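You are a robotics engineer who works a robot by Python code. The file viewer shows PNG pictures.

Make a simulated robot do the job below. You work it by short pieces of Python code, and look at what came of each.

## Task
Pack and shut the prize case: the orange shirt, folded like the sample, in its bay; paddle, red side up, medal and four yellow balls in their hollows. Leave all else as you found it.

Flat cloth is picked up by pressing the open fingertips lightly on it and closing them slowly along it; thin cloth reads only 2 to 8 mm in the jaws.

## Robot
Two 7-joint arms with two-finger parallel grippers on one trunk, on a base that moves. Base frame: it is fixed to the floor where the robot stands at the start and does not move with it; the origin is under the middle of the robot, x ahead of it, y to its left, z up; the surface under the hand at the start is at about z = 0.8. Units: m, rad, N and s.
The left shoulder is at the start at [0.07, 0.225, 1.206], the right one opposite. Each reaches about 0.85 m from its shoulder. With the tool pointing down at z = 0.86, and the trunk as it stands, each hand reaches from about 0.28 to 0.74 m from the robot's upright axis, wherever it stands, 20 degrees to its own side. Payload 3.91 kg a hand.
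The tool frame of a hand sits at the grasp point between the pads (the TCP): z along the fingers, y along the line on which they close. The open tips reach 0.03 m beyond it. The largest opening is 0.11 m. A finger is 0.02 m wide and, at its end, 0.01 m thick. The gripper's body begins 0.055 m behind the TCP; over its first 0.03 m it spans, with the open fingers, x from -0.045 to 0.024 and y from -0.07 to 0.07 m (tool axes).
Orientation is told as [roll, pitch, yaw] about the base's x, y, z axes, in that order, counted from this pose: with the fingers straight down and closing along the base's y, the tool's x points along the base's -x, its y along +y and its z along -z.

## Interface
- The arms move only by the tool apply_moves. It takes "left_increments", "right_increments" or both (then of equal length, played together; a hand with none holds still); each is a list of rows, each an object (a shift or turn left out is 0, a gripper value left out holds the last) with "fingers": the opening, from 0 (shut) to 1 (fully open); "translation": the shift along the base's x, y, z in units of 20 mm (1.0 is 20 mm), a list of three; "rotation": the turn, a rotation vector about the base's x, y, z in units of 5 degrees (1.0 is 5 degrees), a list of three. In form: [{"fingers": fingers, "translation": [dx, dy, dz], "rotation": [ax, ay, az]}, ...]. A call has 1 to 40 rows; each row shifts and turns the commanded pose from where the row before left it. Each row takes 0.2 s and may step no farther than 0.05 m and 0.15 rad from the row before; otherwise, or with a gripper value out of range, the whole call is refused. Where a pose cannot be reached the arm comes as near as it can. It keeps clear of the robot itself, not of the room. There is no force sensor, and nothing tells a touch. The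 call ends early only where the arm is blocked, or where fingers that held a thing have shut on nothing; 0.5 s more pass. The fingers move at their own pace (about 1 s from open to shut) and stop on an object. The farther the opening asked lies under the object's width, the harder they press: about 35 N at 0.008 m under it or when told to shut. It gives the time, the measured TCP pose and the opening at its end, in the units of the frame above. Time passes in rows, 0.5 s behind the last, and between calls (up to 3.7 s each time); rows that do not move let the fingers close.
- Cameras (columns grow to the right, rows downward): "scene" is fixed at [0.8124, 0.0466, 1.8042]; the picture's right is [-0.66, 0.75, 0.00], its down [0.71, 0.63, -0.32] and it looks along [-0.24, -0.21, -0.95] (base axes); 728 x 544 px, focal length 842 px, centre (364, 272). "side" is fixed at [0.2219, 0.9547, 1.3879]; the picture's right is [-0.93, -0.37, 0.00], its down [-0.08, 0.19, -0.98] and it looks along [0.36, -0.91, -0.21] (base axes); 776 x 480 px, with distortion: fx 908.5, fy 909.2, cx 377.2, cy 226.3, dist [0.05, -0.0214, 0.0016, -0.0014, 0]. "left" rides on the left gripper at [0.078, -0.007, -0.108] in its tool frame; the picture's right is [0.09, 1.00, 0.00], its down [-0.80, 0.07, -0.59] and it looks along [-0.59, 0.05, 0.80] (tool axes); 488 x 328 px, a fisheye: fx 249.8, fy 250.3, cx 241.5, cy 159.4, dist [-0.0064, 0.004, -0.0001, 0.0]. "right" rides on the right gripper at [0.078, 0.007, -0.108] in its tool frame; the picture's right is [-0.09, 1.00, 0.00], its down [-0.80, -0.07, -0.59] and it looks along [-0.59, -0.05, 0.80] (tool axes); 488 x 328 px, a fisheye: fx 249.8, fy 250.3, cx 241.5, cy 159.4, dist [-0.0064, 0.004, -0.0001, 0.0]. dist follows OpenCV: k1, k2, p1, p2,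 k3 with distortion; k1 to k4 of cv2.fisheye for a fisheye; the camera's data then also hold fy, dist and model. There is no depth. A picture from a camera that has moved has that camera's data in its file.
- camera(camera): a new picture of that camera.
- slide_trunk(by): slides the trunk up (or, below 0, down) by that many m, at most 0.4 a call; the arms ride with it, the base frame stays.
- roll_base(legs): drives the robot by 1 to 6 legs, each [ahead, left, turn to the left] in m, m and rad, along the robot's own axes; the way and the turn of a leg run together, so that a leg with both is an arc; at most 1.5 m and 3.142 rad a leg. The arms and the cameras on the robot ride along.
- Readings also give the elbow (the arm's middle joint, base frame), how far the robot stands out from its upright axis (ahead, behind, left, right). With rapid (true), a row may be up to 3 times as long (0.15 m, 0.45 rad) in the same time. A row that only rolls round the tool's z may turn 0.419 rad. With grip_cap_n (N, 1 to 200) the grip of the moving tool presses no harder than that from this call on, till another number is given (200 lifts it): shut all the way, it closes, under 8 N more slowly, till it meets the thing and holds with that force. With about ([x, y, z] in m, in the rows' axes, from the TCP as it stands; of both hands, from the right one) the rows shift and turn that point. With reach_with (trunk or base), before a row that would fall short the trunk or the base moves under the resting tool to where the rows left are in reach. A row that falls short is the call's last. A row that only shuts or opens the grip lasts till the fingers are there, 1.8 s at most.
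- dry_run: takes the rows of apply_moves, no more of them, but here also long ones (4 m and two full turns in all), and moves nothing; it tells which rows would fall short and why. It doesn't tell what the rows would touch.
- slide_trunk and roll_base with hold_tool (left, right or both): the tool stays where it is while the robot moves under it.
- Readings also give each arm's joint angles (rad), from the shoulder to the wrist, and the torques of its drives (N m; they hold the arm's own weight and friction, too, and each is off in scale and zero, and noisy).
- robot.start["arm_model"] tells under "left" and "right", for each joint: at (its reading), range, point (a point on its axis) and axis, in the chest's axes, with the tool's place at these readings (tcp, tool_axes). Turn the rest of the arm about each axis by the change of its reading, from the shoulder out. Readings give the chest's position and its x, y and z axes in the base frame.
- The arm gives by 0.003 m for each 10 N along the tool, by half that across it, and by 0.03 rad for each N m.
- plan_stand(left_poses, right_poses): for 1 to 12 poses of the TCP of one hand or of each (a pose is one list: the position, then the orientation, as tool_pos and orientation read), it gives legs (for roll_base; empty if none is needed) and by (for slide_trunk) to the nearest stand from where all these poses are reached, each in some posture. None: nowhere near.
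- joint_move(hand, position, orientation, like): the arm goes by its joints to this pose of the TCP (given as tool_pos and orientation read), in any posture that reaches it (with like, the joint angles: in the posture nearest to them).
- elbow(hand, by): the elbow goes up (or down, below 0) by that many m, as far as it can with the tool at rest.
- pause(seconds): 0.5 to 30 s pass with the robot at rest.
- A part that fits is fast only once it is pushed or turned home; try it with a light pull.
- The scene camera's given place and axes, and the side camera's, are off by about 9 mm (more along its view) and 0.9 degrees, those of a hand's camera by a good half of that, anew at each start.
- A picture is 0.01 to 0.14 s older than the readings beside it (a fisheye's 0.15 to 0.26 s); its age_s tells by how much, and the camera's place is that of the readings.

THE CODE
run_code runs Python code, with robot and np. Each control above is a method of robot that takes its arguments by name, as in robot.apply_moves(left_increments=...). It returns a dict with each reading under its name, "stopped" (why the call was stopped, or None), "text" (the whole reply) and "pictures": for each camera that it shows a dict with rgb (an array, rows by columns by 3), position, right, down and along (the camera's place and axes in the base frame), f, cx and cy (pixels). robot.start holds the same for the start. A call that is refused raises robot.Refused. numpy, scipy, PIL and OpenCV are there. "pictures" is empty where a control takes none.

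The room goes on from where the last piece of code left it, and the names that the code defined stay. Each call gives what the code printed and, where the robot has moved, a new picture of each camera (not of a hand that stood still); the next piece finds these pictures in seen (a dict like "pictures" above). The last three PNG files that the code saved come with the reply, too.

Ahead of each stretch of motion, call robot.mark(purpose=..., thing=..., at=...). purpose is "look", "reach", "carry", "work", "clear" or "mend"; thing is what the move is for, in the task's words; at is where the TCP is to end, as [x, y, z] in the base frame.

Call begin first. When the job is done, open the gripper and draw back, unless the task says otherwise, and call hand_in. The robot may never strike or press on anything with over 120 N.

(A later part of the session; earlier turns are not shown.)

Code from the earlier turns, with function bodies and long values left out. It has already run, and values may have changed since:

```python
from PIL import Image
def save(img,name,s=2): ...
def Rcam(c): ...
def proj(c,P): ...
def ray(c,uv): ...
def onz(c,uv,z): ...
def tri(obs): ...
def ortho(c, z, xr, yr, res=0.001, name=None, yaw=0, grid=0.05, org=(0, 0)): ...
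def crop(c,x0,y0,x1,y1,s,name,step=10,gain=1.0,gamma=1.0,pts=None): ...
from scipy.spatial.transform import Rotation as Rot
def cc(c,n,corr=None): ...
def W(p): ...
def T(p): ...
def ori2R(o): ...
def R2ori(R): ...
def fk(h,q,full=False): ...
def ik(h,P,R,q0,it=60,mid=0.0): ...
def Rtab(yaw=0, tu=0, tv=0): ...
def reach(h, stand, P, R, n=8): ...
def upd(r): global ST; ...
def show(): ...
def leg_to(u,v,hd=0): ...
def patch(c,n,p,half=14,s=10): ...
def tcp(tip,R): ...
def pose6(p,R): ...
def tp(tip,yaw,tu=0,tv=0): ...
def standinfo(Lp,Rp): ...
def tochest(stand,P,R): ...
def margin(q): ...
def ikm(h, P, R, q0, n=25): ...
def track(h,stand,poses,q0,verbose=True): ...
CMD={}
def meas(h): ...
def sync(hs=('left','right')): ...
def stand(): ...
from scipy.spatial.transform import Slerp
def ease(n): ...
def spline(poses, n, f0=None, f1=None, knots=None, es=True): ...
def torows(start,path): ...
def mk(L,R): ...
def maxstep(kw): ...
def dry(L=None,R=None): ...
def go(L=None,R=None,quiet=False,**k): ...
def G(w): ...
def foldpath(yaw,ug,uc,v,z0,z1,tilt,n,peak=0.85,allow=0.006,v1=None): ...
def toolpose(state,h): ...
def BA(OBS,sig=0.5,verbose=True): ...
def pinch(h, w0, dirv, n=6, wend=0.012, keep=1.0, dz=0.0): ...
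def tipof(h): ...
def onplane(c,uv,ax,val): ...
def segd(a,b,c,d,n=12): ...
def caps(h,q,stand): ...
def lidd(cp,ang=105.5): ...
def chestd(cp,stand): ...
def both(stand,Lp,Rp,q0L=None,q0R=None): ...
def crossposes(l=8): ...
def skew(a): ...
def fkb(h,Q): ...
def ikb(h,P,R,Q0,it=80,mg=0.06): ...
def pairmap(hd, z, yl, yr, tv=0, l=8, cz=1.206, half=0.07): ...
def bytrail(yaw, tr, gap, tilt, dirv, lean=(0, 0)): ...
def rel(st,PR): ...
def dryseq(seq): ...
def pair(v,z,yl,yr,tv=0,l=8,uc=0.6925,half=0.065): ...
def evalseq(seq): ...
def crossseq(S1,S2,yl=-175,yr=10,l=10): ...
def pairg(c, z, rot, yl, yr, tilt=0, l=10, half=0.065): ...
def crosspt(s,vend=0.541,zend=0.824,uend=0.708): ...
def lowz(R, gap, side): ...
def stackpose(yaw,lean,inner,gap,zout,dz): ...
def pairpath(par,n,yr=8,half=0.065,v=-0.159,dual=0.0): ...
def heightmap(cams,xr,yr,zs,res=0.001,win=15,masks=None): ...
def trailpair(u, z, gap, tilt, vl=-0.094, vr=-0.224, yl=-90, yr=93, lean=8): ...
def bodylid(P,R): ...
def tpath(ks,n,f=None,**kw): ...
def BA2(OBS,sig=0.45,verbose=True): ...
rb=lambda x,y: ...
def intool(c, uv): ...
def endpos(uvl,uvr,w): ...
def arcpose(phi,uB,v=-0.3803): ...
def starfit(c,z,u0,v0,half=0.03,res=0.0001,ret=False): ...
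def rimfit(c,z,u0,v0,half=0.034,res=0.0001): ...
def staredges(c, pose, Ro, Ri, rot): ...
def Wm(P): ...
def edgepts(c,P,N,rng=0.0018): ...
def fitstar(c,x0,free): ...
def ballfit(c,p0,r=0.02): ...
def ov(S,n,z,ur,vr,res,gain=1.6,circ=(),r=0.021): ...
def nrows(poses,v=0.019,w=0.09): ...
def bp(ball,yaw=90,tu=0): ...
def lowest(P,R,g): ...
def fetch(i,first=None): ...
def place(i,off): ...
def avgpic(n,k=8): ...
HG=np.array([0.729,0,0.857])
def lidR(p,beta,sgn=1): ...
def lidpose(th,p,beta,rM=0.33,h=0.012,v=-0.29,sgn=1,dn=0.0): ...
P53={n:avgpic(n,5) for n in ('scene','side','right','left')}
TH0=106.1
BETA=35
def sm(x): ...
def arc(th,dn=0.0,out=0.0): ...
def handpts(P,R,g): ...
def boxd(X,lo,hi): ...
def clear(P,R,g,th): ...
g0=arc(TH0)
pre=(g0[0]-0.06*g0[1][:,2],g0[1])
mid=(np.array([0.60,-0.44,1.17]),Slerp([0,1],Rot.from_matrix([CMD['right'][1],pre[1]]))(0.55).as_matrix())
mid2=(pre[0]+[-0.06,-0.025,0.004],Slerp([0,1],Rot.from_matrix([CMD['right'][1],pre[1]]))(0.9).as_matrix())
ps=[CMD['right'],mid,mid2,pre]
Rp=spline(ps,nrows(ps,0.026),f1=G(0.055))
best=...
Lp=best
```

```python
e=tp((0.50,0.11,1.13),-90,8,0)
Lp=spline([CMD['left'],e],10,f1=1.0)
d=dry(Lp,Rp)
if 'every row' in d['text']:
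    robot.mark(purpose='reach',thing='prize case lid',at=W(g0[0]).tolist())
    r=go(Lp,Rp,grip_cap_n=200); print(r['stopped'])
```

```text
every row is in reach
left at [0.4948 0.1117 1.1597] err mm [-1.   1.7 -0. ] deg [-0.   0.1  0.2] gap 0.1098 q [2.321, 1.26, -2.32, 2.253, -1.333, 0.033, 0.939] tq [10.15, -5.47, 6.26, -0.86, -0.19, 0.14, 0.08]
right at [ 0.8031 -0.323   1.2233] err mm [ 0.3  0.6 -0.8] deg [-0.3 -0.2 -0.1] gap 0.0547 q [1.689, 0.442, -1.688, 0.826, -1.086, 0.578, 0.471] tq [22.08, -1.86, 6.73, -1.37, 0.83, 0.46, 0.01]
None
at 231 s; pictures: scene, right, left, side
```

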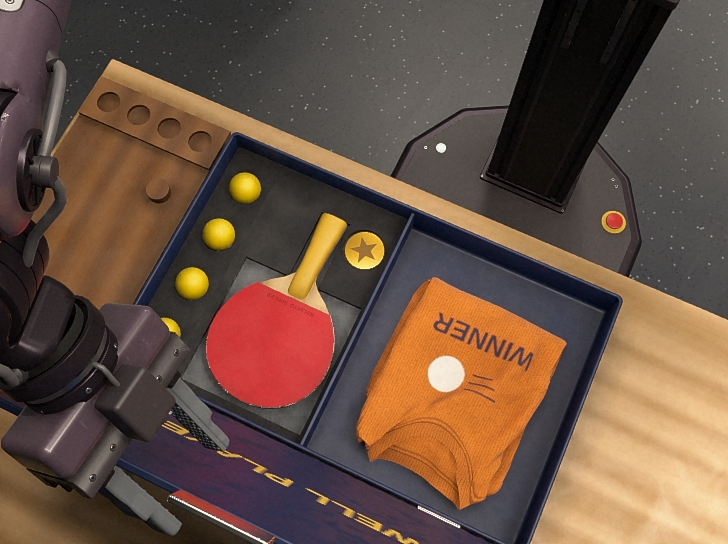

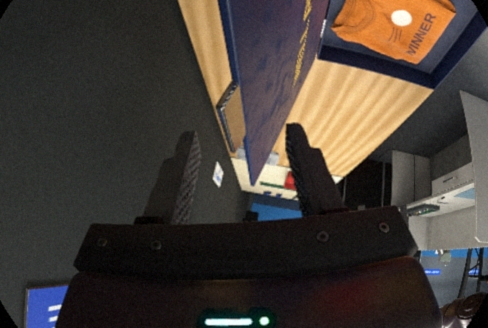

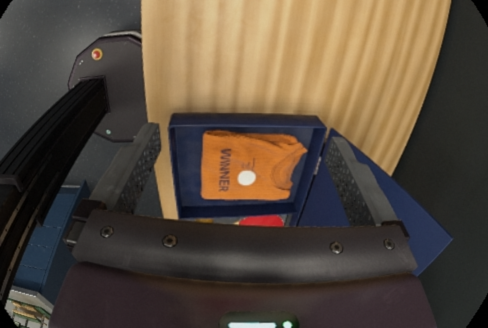

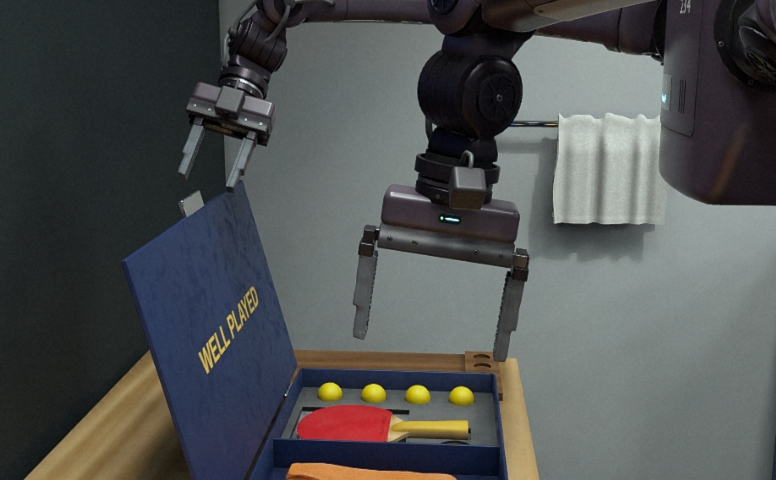

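```python
P54=dict(seen)
def lidpts(th):
    t=np.radians(th); er=np.array([-np.cos(t),0,np.sin(t)]); n=np.array([np.sin(t),0,np.cos(t)])
    return [HG+r_*er+k*n+[0,v,0] for r_,v in ((0.319,-0.321),(0.340,-0.321),(0.340,-0.243),(0.319,-0.243),(0.319,-0.024),(0.319,-0.36)) for k in (-0.003,0.003)]
cr=cc(avgpic('right',5),'right'); P54['right']=cr
crop(cr,190,20,300,200,5.5,'a.png',gamma=0.6,pts=[proj(cr,W(p)) for p in lidpts(TH0)])
cd=cc(P54['side'],'side'); Pm,Rm=meas('right')
tips=[Pm+Rm@[x,y,0.03] for x in (-0.01,0.01) for y in (-0.0274,0.0274)]
crop(cd,150,120,270,240,8,'b.png',gamma=0.6,pts=[proj(cd,W(p)) for p in lidpts(TH0)[:8]+tips])
```

```text
at 231 s; pictures: a.png, b.png
```

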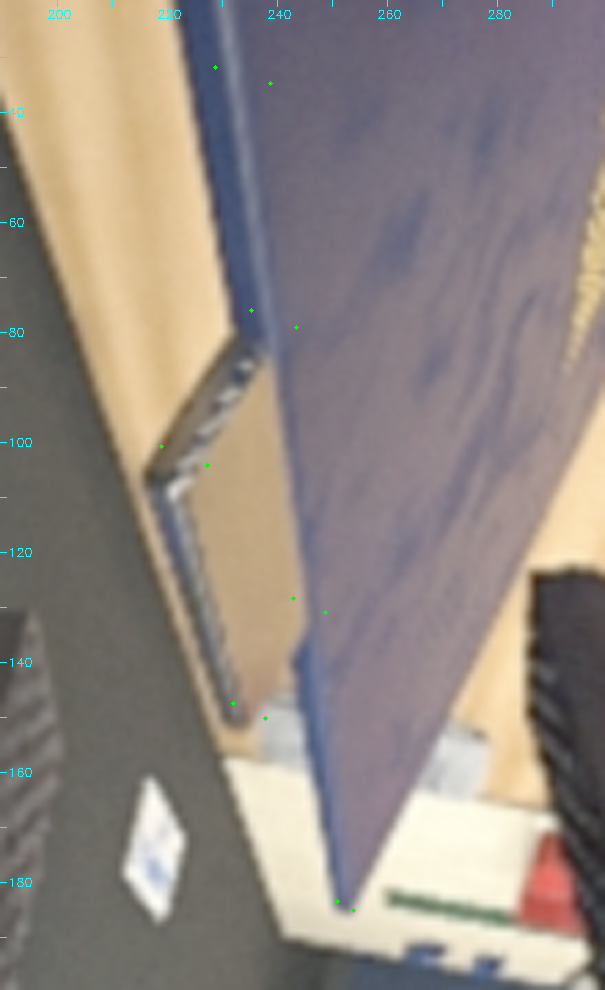

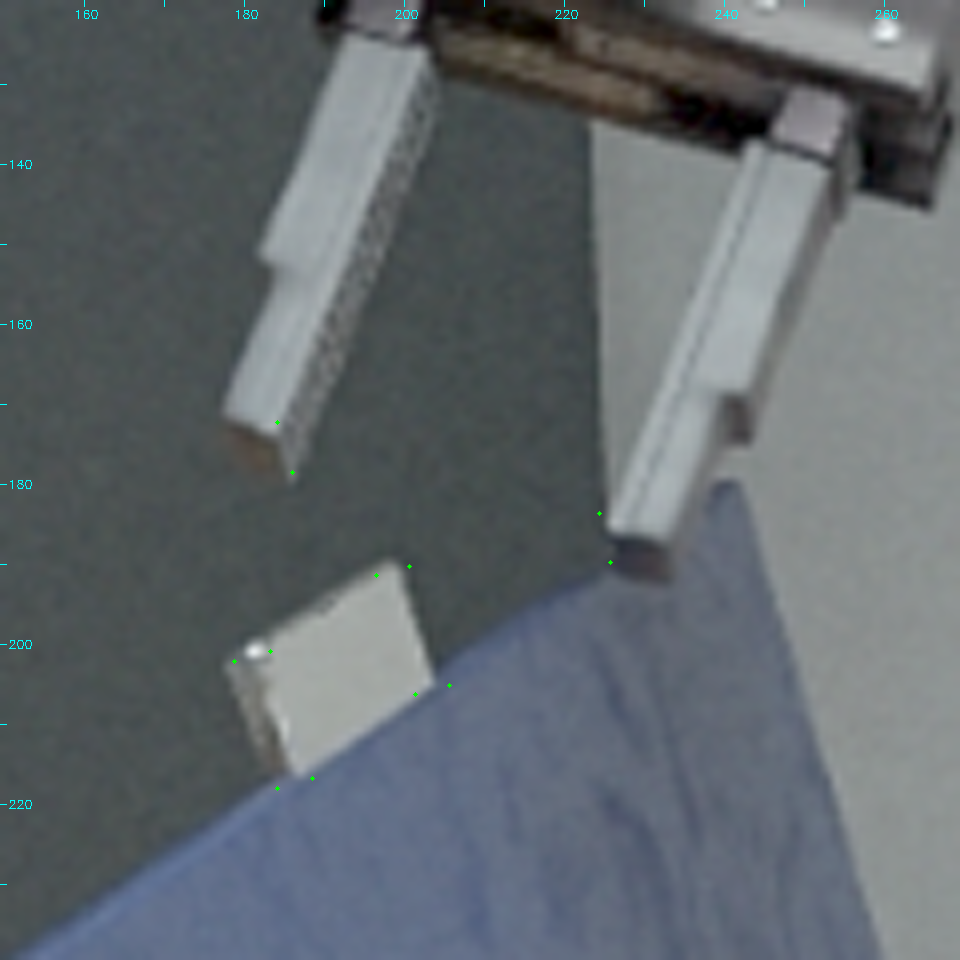

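```python
ap=spline([CMD['right'],g0],5); ap[3]=(ap[3][0],ap[3][1],G(0.032))
r=go(None,ap); print(r['stopped'])
if not r['stopped']:
    robot.mark(purpose='work',thing='prize case lid',at=W(arc(0)[0]).tolist())
    n=15; s=np.arange(1,n+1)/n; s=0.5*s+0.5*sm(s)
    A=[(*arc(TH0+(66-TH0)*x),None) for x in s]; print(maxstep(mk(None,A)))
    r=go(None,A); print(r['stopped'])
```

```text
right at [ 0.8158 -0.2887  1.176 ] err mm [ 0.2  0.5 -0.6] deg [-0.4  0.   0. ] gap 0.0317 q [1.606, 0.319, -1.709, 0.7, -1.005, 0.571, 0.473] tq [23.32, -0.68, 5.77, -1.45, 0.83, 0.49, -0.02]
None
{'right_increments': (np.float64(0.019), np.float64(0.026), 15)}
right at [ 0.5912 -0.2892  1.1604] err mm [-1.1 -0.   0.3] deg [-0.3 -0.3 -0. ] gap 0.0317 q [1.337, 1.136, -1.515, 2.135, -0.667, -0.173, 0.649] tq [13.04, 0.03, 8.99, 0.74, 1.58, -0.05, 0.11]
None
at 237 s; pictures: scene, right, side
```

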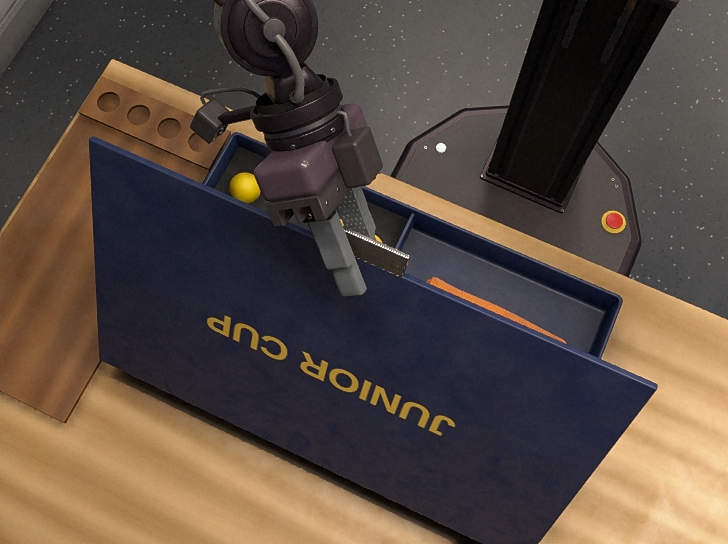

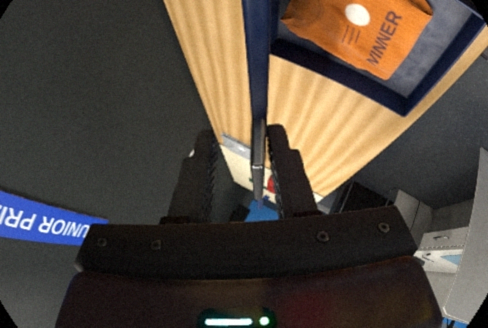

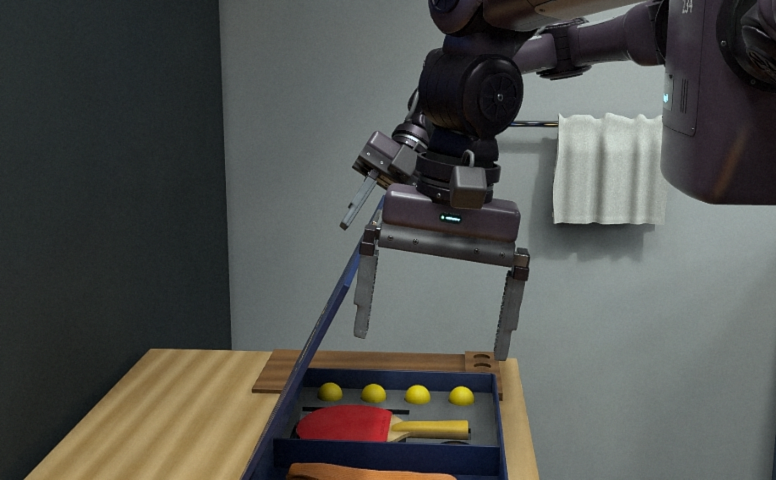

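```python
P55=dict(seen)
cr=cc(avgpic('right',5),'right'); cs=cc(avgpic('scene',5),'scene')
crop(cr,200,60,310,220,6,'a.png',gamma=0.5,gain=1.2,pts=[proj(cr,W(p)) for p in lidpts(64.3)])
crop(cs,300,190,430,310,7,'b.png',gamma=0.6,pts=[proj(cs,W(p)) for p in lidpts(64.3)])
n=25; s=np.arange(1,n+1)/n; s=0.45*s+0.55*sm(s)
A=[(*arc(66+(5-66)*x),None) for x in s]; print(maxstep(mk(None,A))); d=dry(None,A+[(*arc(t),None) for t in (3,1,-0.5)])
```

```text
{'right_increments': (np.float64(0.018), np.float64(0.024), 25)}
every row is in reach
at 237 s; pictures: scene, side, a.png, b.png
```

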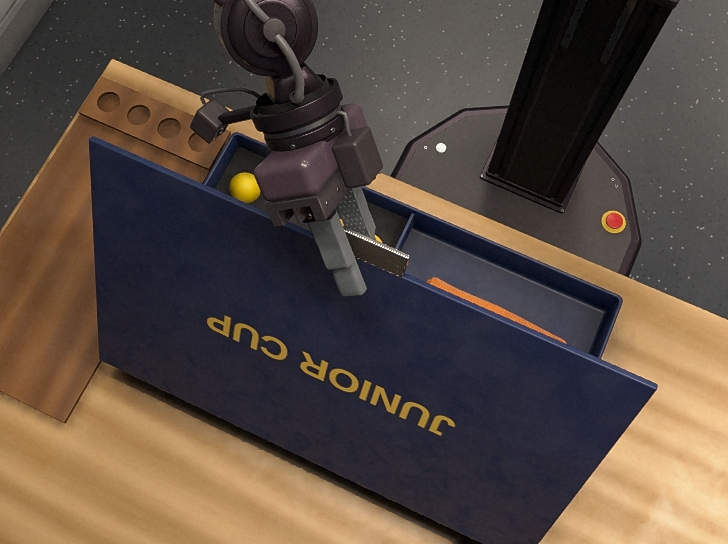

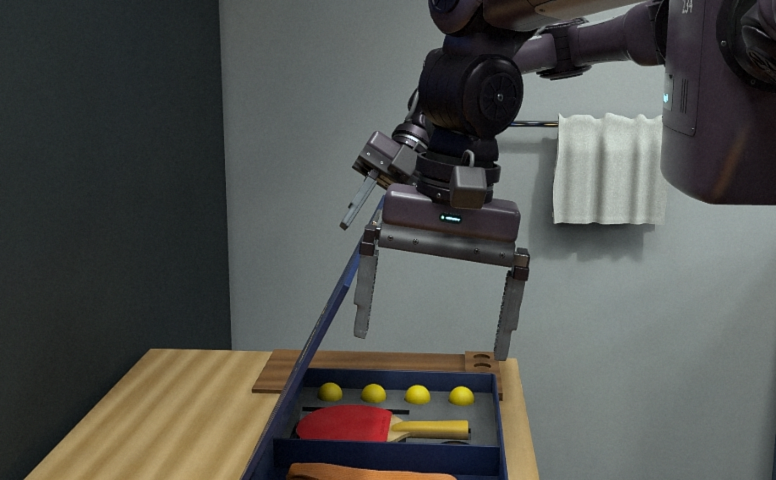

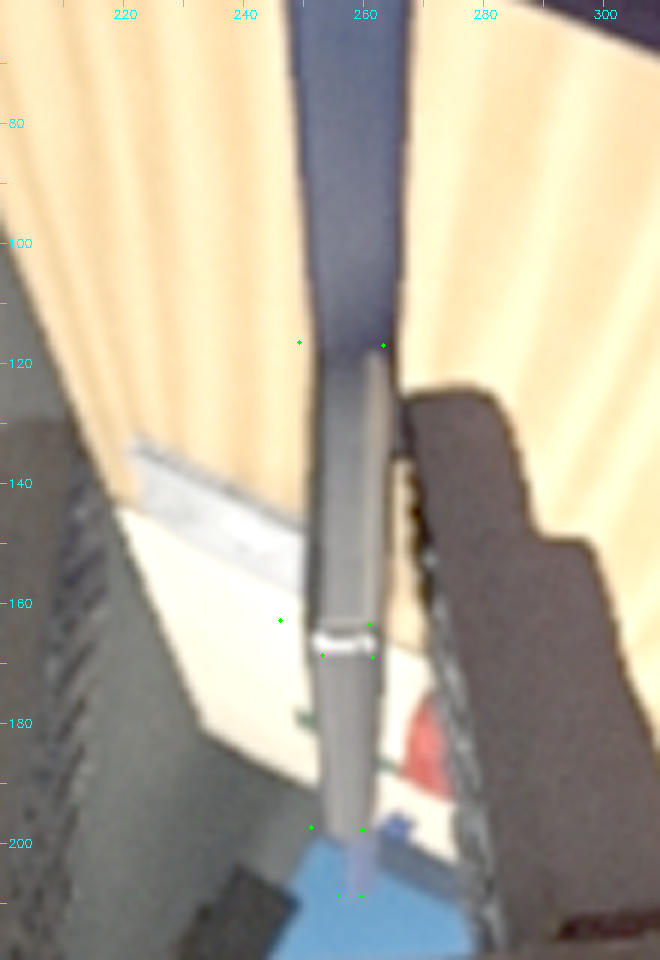

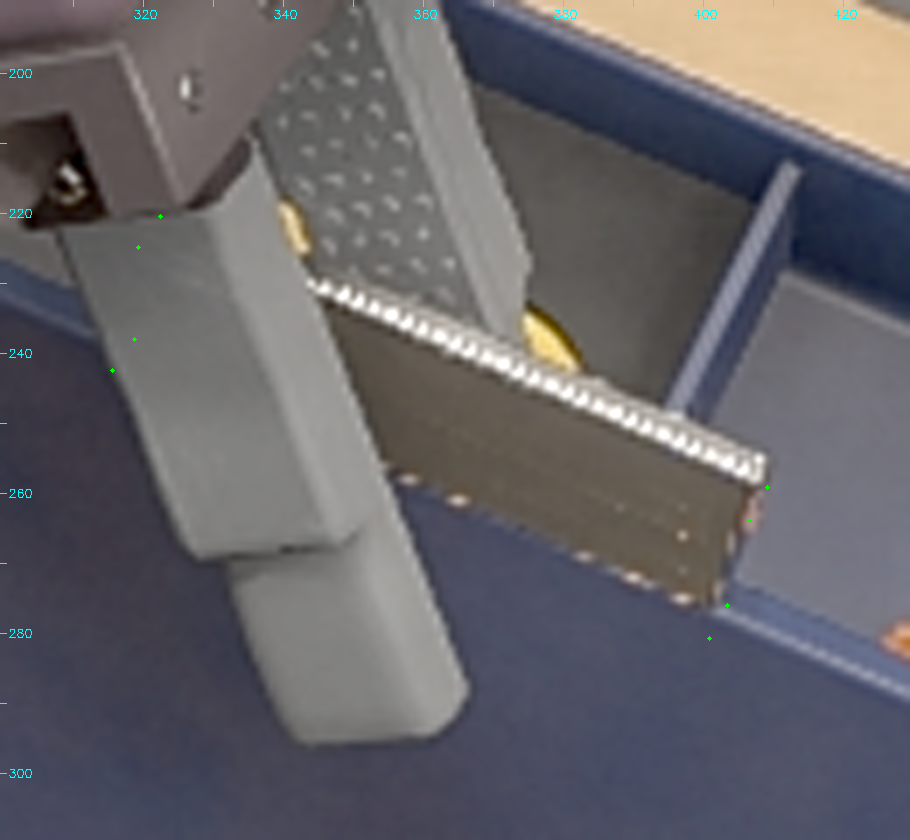

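```python
steps=np.array([1,2,2.8]+[3.2]*14+[2.9,2.5,2.1,1.8,1.5,1.2,1.0,0.8,0.7,0.6,0.5,0.4]); steps*=66/steps.sum()
ths=66-np.cumsum(steps); print(np.round(ths,1))
A=[(*arc(t),None) for t in ths]; print(maxstep(mk(None,A))); d=dry(None,A)
if 'every row' in d['text']:
    r=go(None,A); print(r['stopped'])
```

```text
[65.  63.  60.3 57.1 53.9 50.7 47.6 44.4 41.2 38.1 34.9 31.7 28.5 25.4
 22.2 19.  15.9 13.  10.5  8.4  6.6  5.2  4.   3.   2.2  1.5  0.9  0.4
  0. ]
{'right_increments': (np.float64(0.018), np.float64(0.025), 29)}
every row is in reach
right at [ 0.383  -0.2886  0.8655] err mm [-0.3  0.6  0.7] deg [-0.1 -0.3 -0.4] gap 0.0317 q [0.335, 0.798, -1.993, 1.597, 1.019, -0.021, -0.522] tq [3.33, 3.62, 1.66, 5.53, 1.12, 0.62, 0.08]
None
at 243 s; pictures: scene, right, side
```

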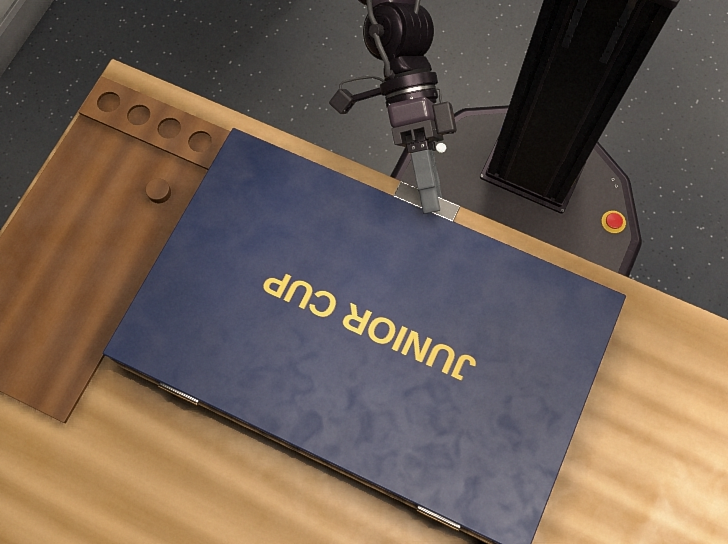

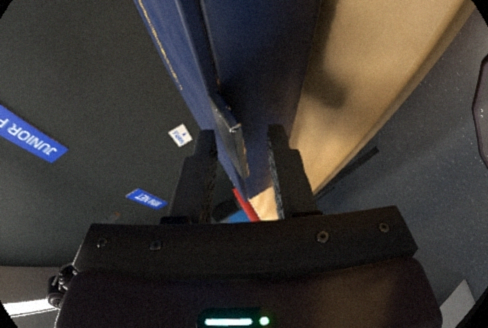

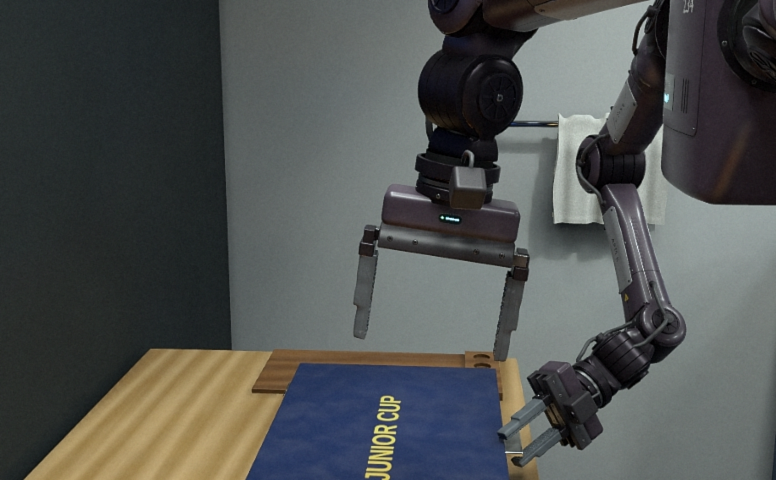

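```python
P56={n:avgpic(n,6) for n in ('scene','side','right','left')}
cr,cl,cs,cd=[cc(P56[n],n) for n in ('right','left','scene','side')]
crop(cr,120,0,330,230,4.5,'a.png',gamma=0.5,gain=1.4,pts=[proj(cr,W(p)) for p in lidpts(0)])
crop(cl,150,90,350,240,6,'b.png',gamma=0.5,gain=1.2)
a=crop(P53['side'],280,345,520,400,5,None,gamma=0.6); b=crop(cd,280,345,520,400,5,None,gamma=0.6); c_=crop(cd,450,400,570,480,10,None,gamma=0.6)
Image.fromarray(np.vstack([a,b,c_])).save('c.png')
for nm,a,b in (('front right',(232.3,127.8),(496.5,369)),('back right',(105,354.5),(300.5,363.8))):
    p,e=tri([(cs,a),(cd,b)]); print(nm,np.round(T(p)*1000,1),e)
```

```text
front right [ 412.2 -544.2  859.2] [array([ 0.2, -0.8]), array([-0.6,  0.3])]
back right [ 730.4 -538.3  860. ] [array([ 0.2, -0.7]), array([-0.5,  0.1])]
at 243 s; pictures: a.png, b.png, c.png
```

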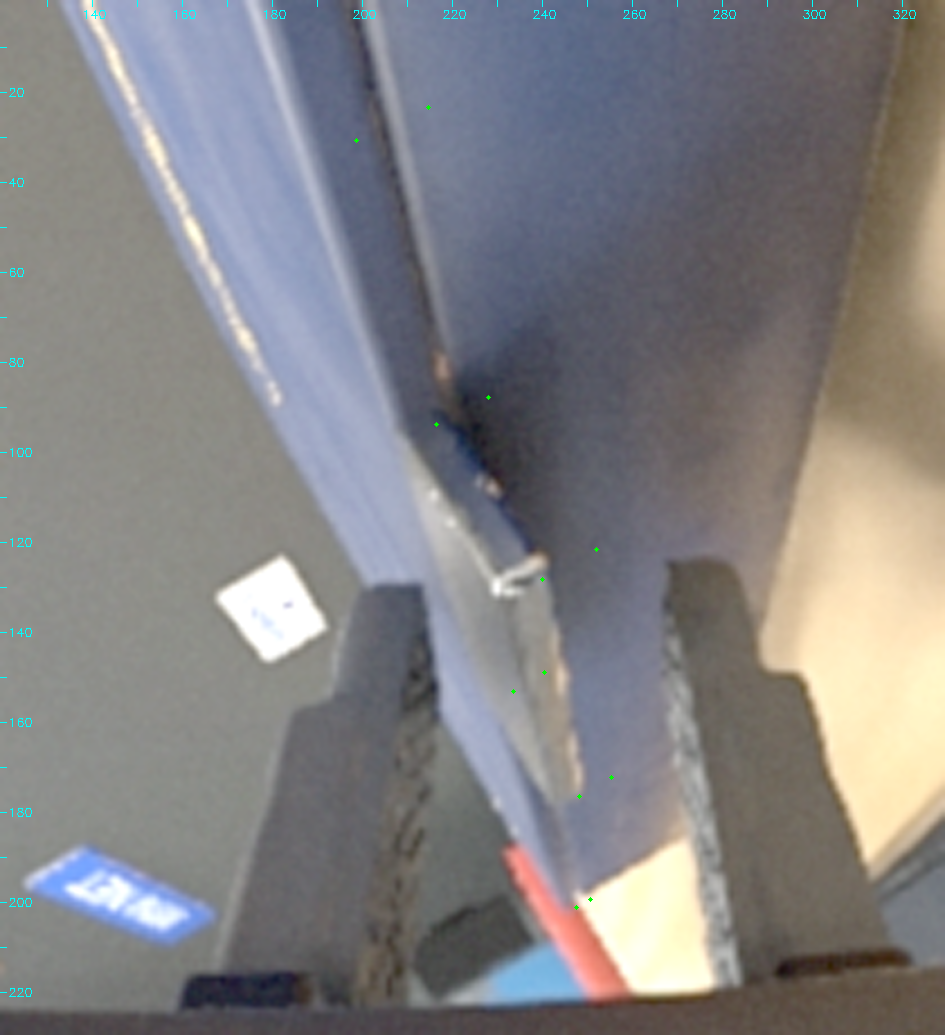

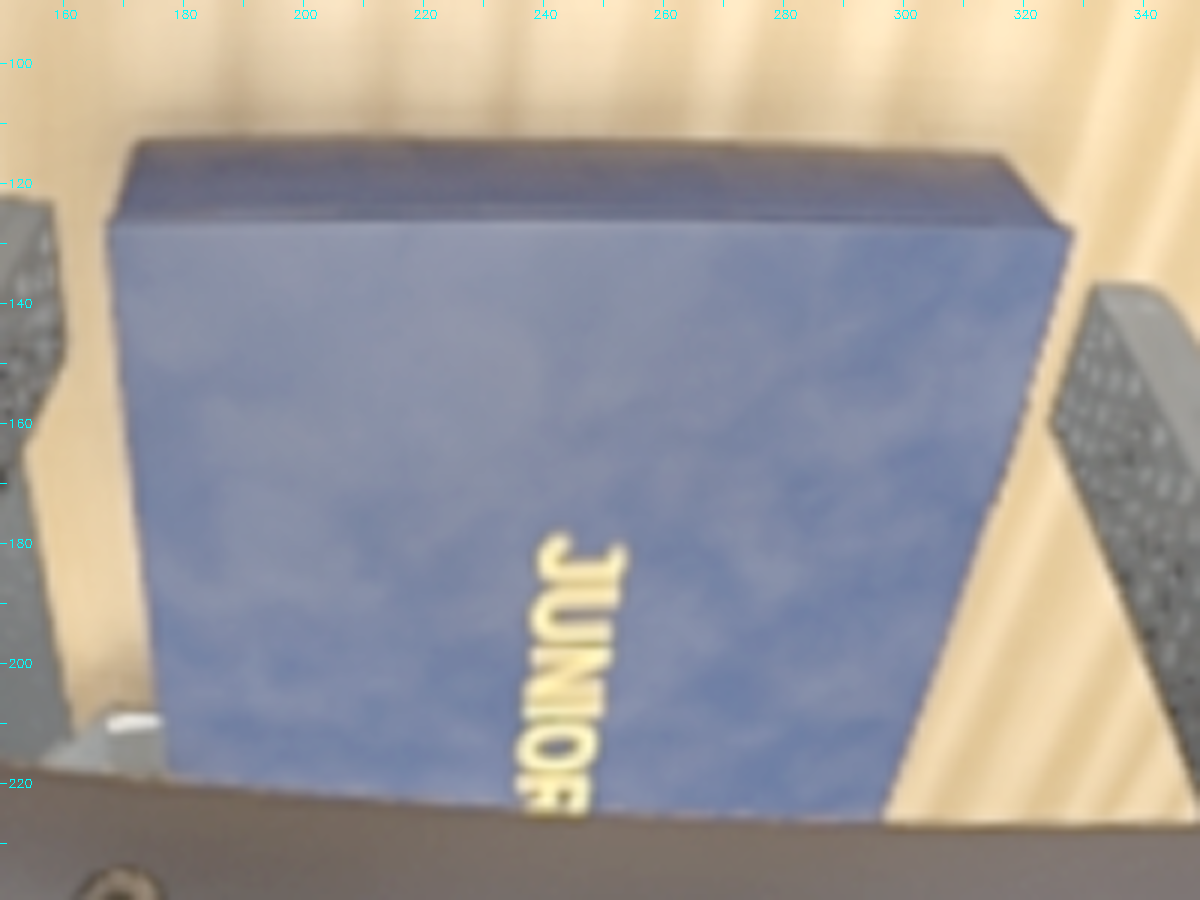

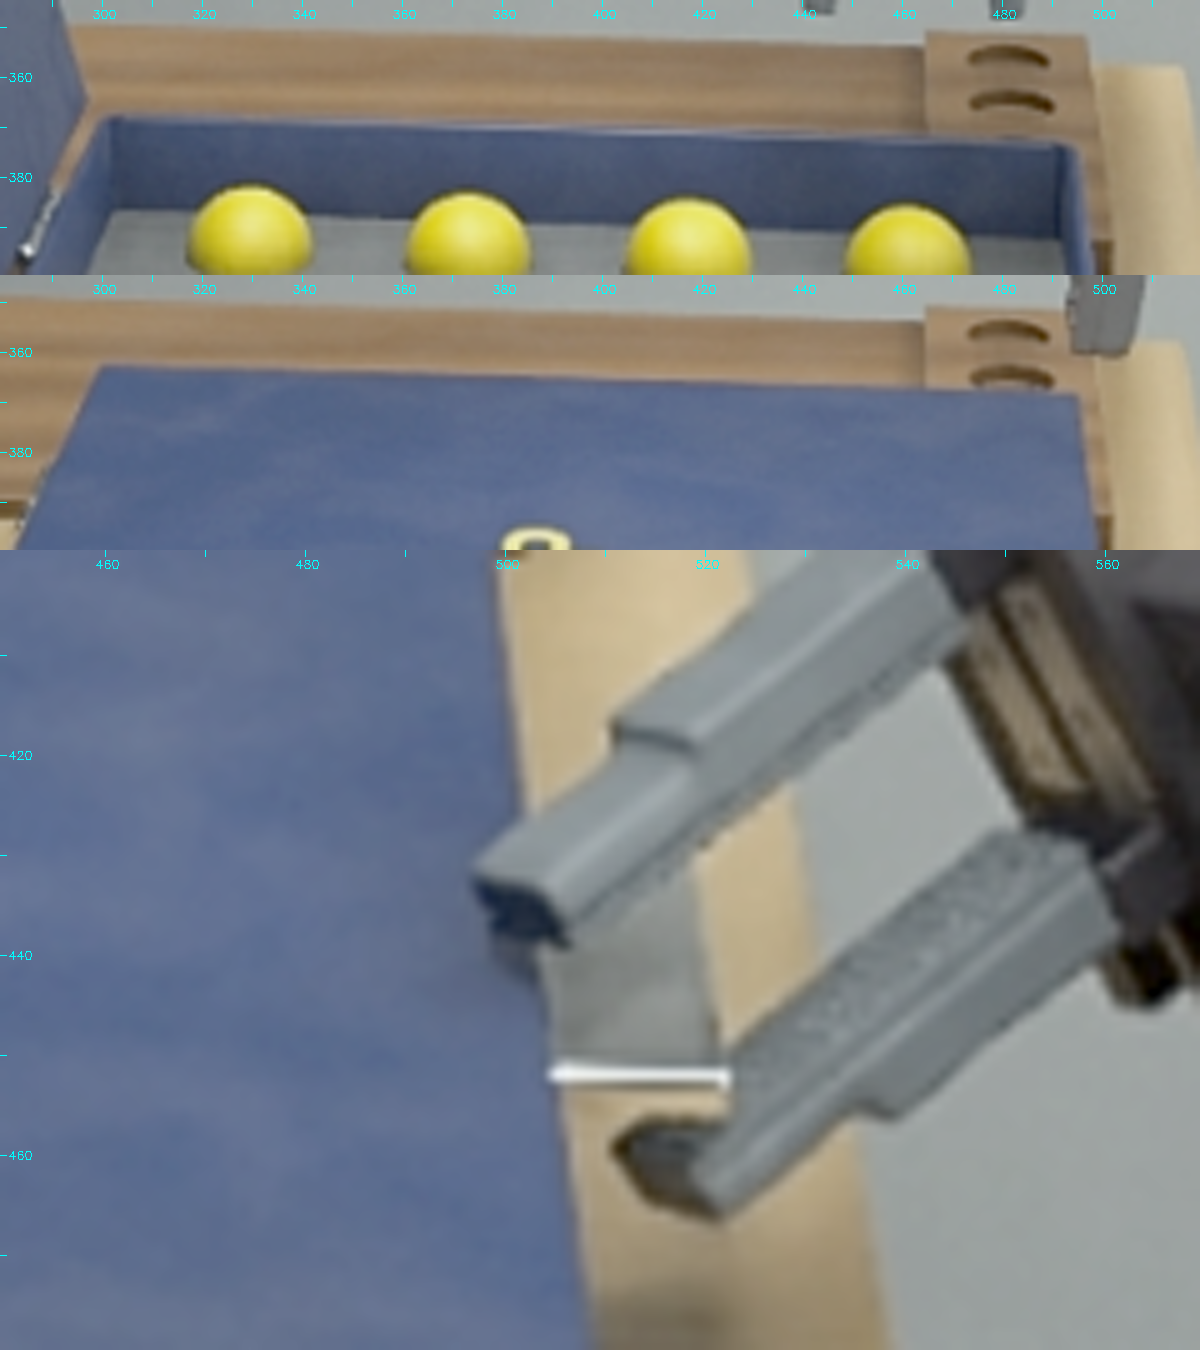

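```python
P,R_=CMD['right']; z=R_[:,2]
e=(np.array([0.335,-0.43,1.0]),lidR(45,30))
ps=[CMD['right'],(P-0.05*z,R_),(P-0.085*z+[0,-0.015,0.025],R_),e]
Rp=spline(ps,12,f1=1.0); Rp=[(p,r_,None if i<5 else f) for i,(p,r_,f) in enumerate(Rp)]
for i,(p,r_,f) in enumerate(Rp): print(np.round(p,3),{k:float(v) for k,v in clear(p,r_,0.032 if i<5 else 0.11,0).items()})
d=dry(None,Rp); print(maxstep(mk(None,Rp)))
if 'every row' in d['text']:
    robot.mark(purpose='clear',thing='prize case lid',at=W(e[0]).tolist())
    r=go(None,Rp); print(r['stopped'])
```

```text
[ 0.371 -0.298  0.869] {'a': 11.0, 'b': 9.3, 'body': 58.6, 'case': 17.3, 'table': 32.2}
[ 0.356 -0.309  0.877] {'a': 14.6, 'b': 17.2, 'body': 79.1, 'case': 31.9, 'table': 40.2}
[ 0.341 -0.324  0.89 ] {'a': 28.3, 'b': 32.3, 'body': 99.4, 'case': 50.7, 'table': 53.2}
[ 0.327 -0.341  0.909] {'a': 49.3, 'b': 57.7, 'body': 122.9, 'case': 70.9, 'table': 75.9}
[ 0.322 -0.358  0.927] {'a': 66.9, 'b': 79.3, 'body': 135.5, 'case': 83.6, 'table': 94.5}
[ 0.322 -0.373  0.943] {'a': 84.7, 'b': 118.7, 'body': 145.7, 'case': 95.8, 'table': 88.1}
[ 0.323 -0.387  0.958] {'a': 99.2, 'b': 129.9, 'body': 156.6, 'case': 103.3, 'table': 102.4}
[ 0.324 -0.4    0.971] {'a': 106.6, 'b': 139.4, 'body': 166.9, 'case': 110.8, 'table': 115.2}
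[ 0.326 -0.411  0.982] {'a': 112.6, 'b': 147.0, 'body': 175.8, 'case': 117.3, 'table': 125.8}
[ 0.329 -0.419  0.99 ] {'a': 117.1, 'b': 152.4, 'body': 181.3, 'case': 122.1, 'table': 133.8}
[ 0.332 -0.426  0.996] {'a': 119.9, 'b': 155.8, 'body': 184.9, 'case': 125.2, 'table': 139.4}
[ 0.335 -0.43   1.   ] {'a': 121.4, 'b': 157.6, 'body': 186.8, 'case': 126.8, 'table': 142.8}
every row is in reach
{'right_increments': (np.float64(0.03), np.float64(0.05), 12)}
right at [ 0.3348 -0.4297  0.9998] err mm [-0.2  0.3 -0.2] deg [ 0.1 -0.3 -0.3] gap 0.1094 q [0.52, 1.66, -2.066, 2.29, 0.62, 0.049, -0.454] tq [0.13, 7.22, 1.37, 4.25, 1.03, 0.7, 0.04]
None
at 247 s; pictures: scene, right, side
```

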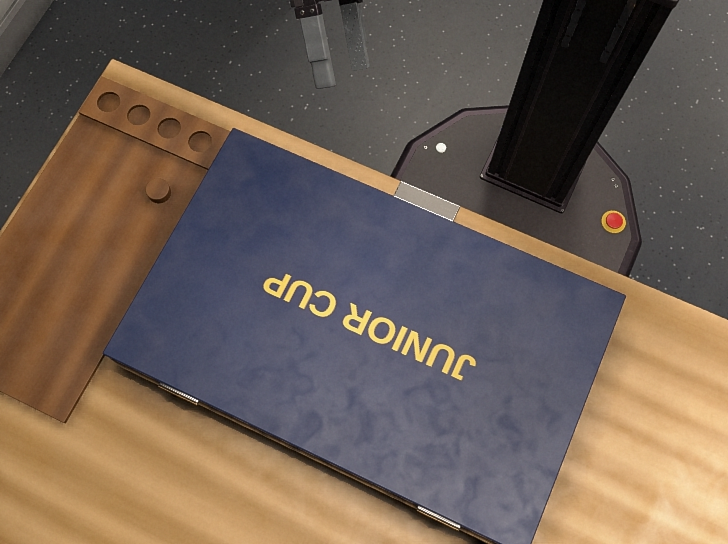

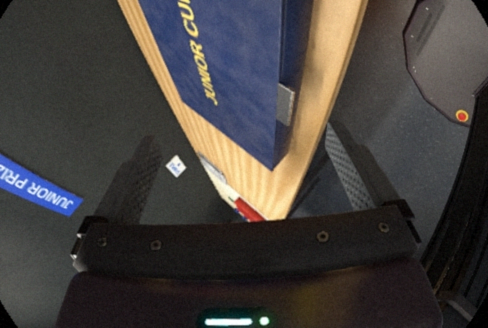

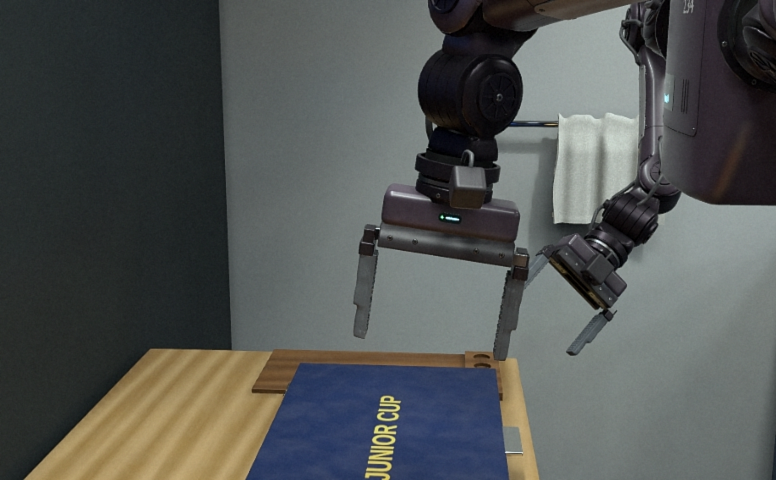

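Request:
hand_in()

```text
Handed in.
```

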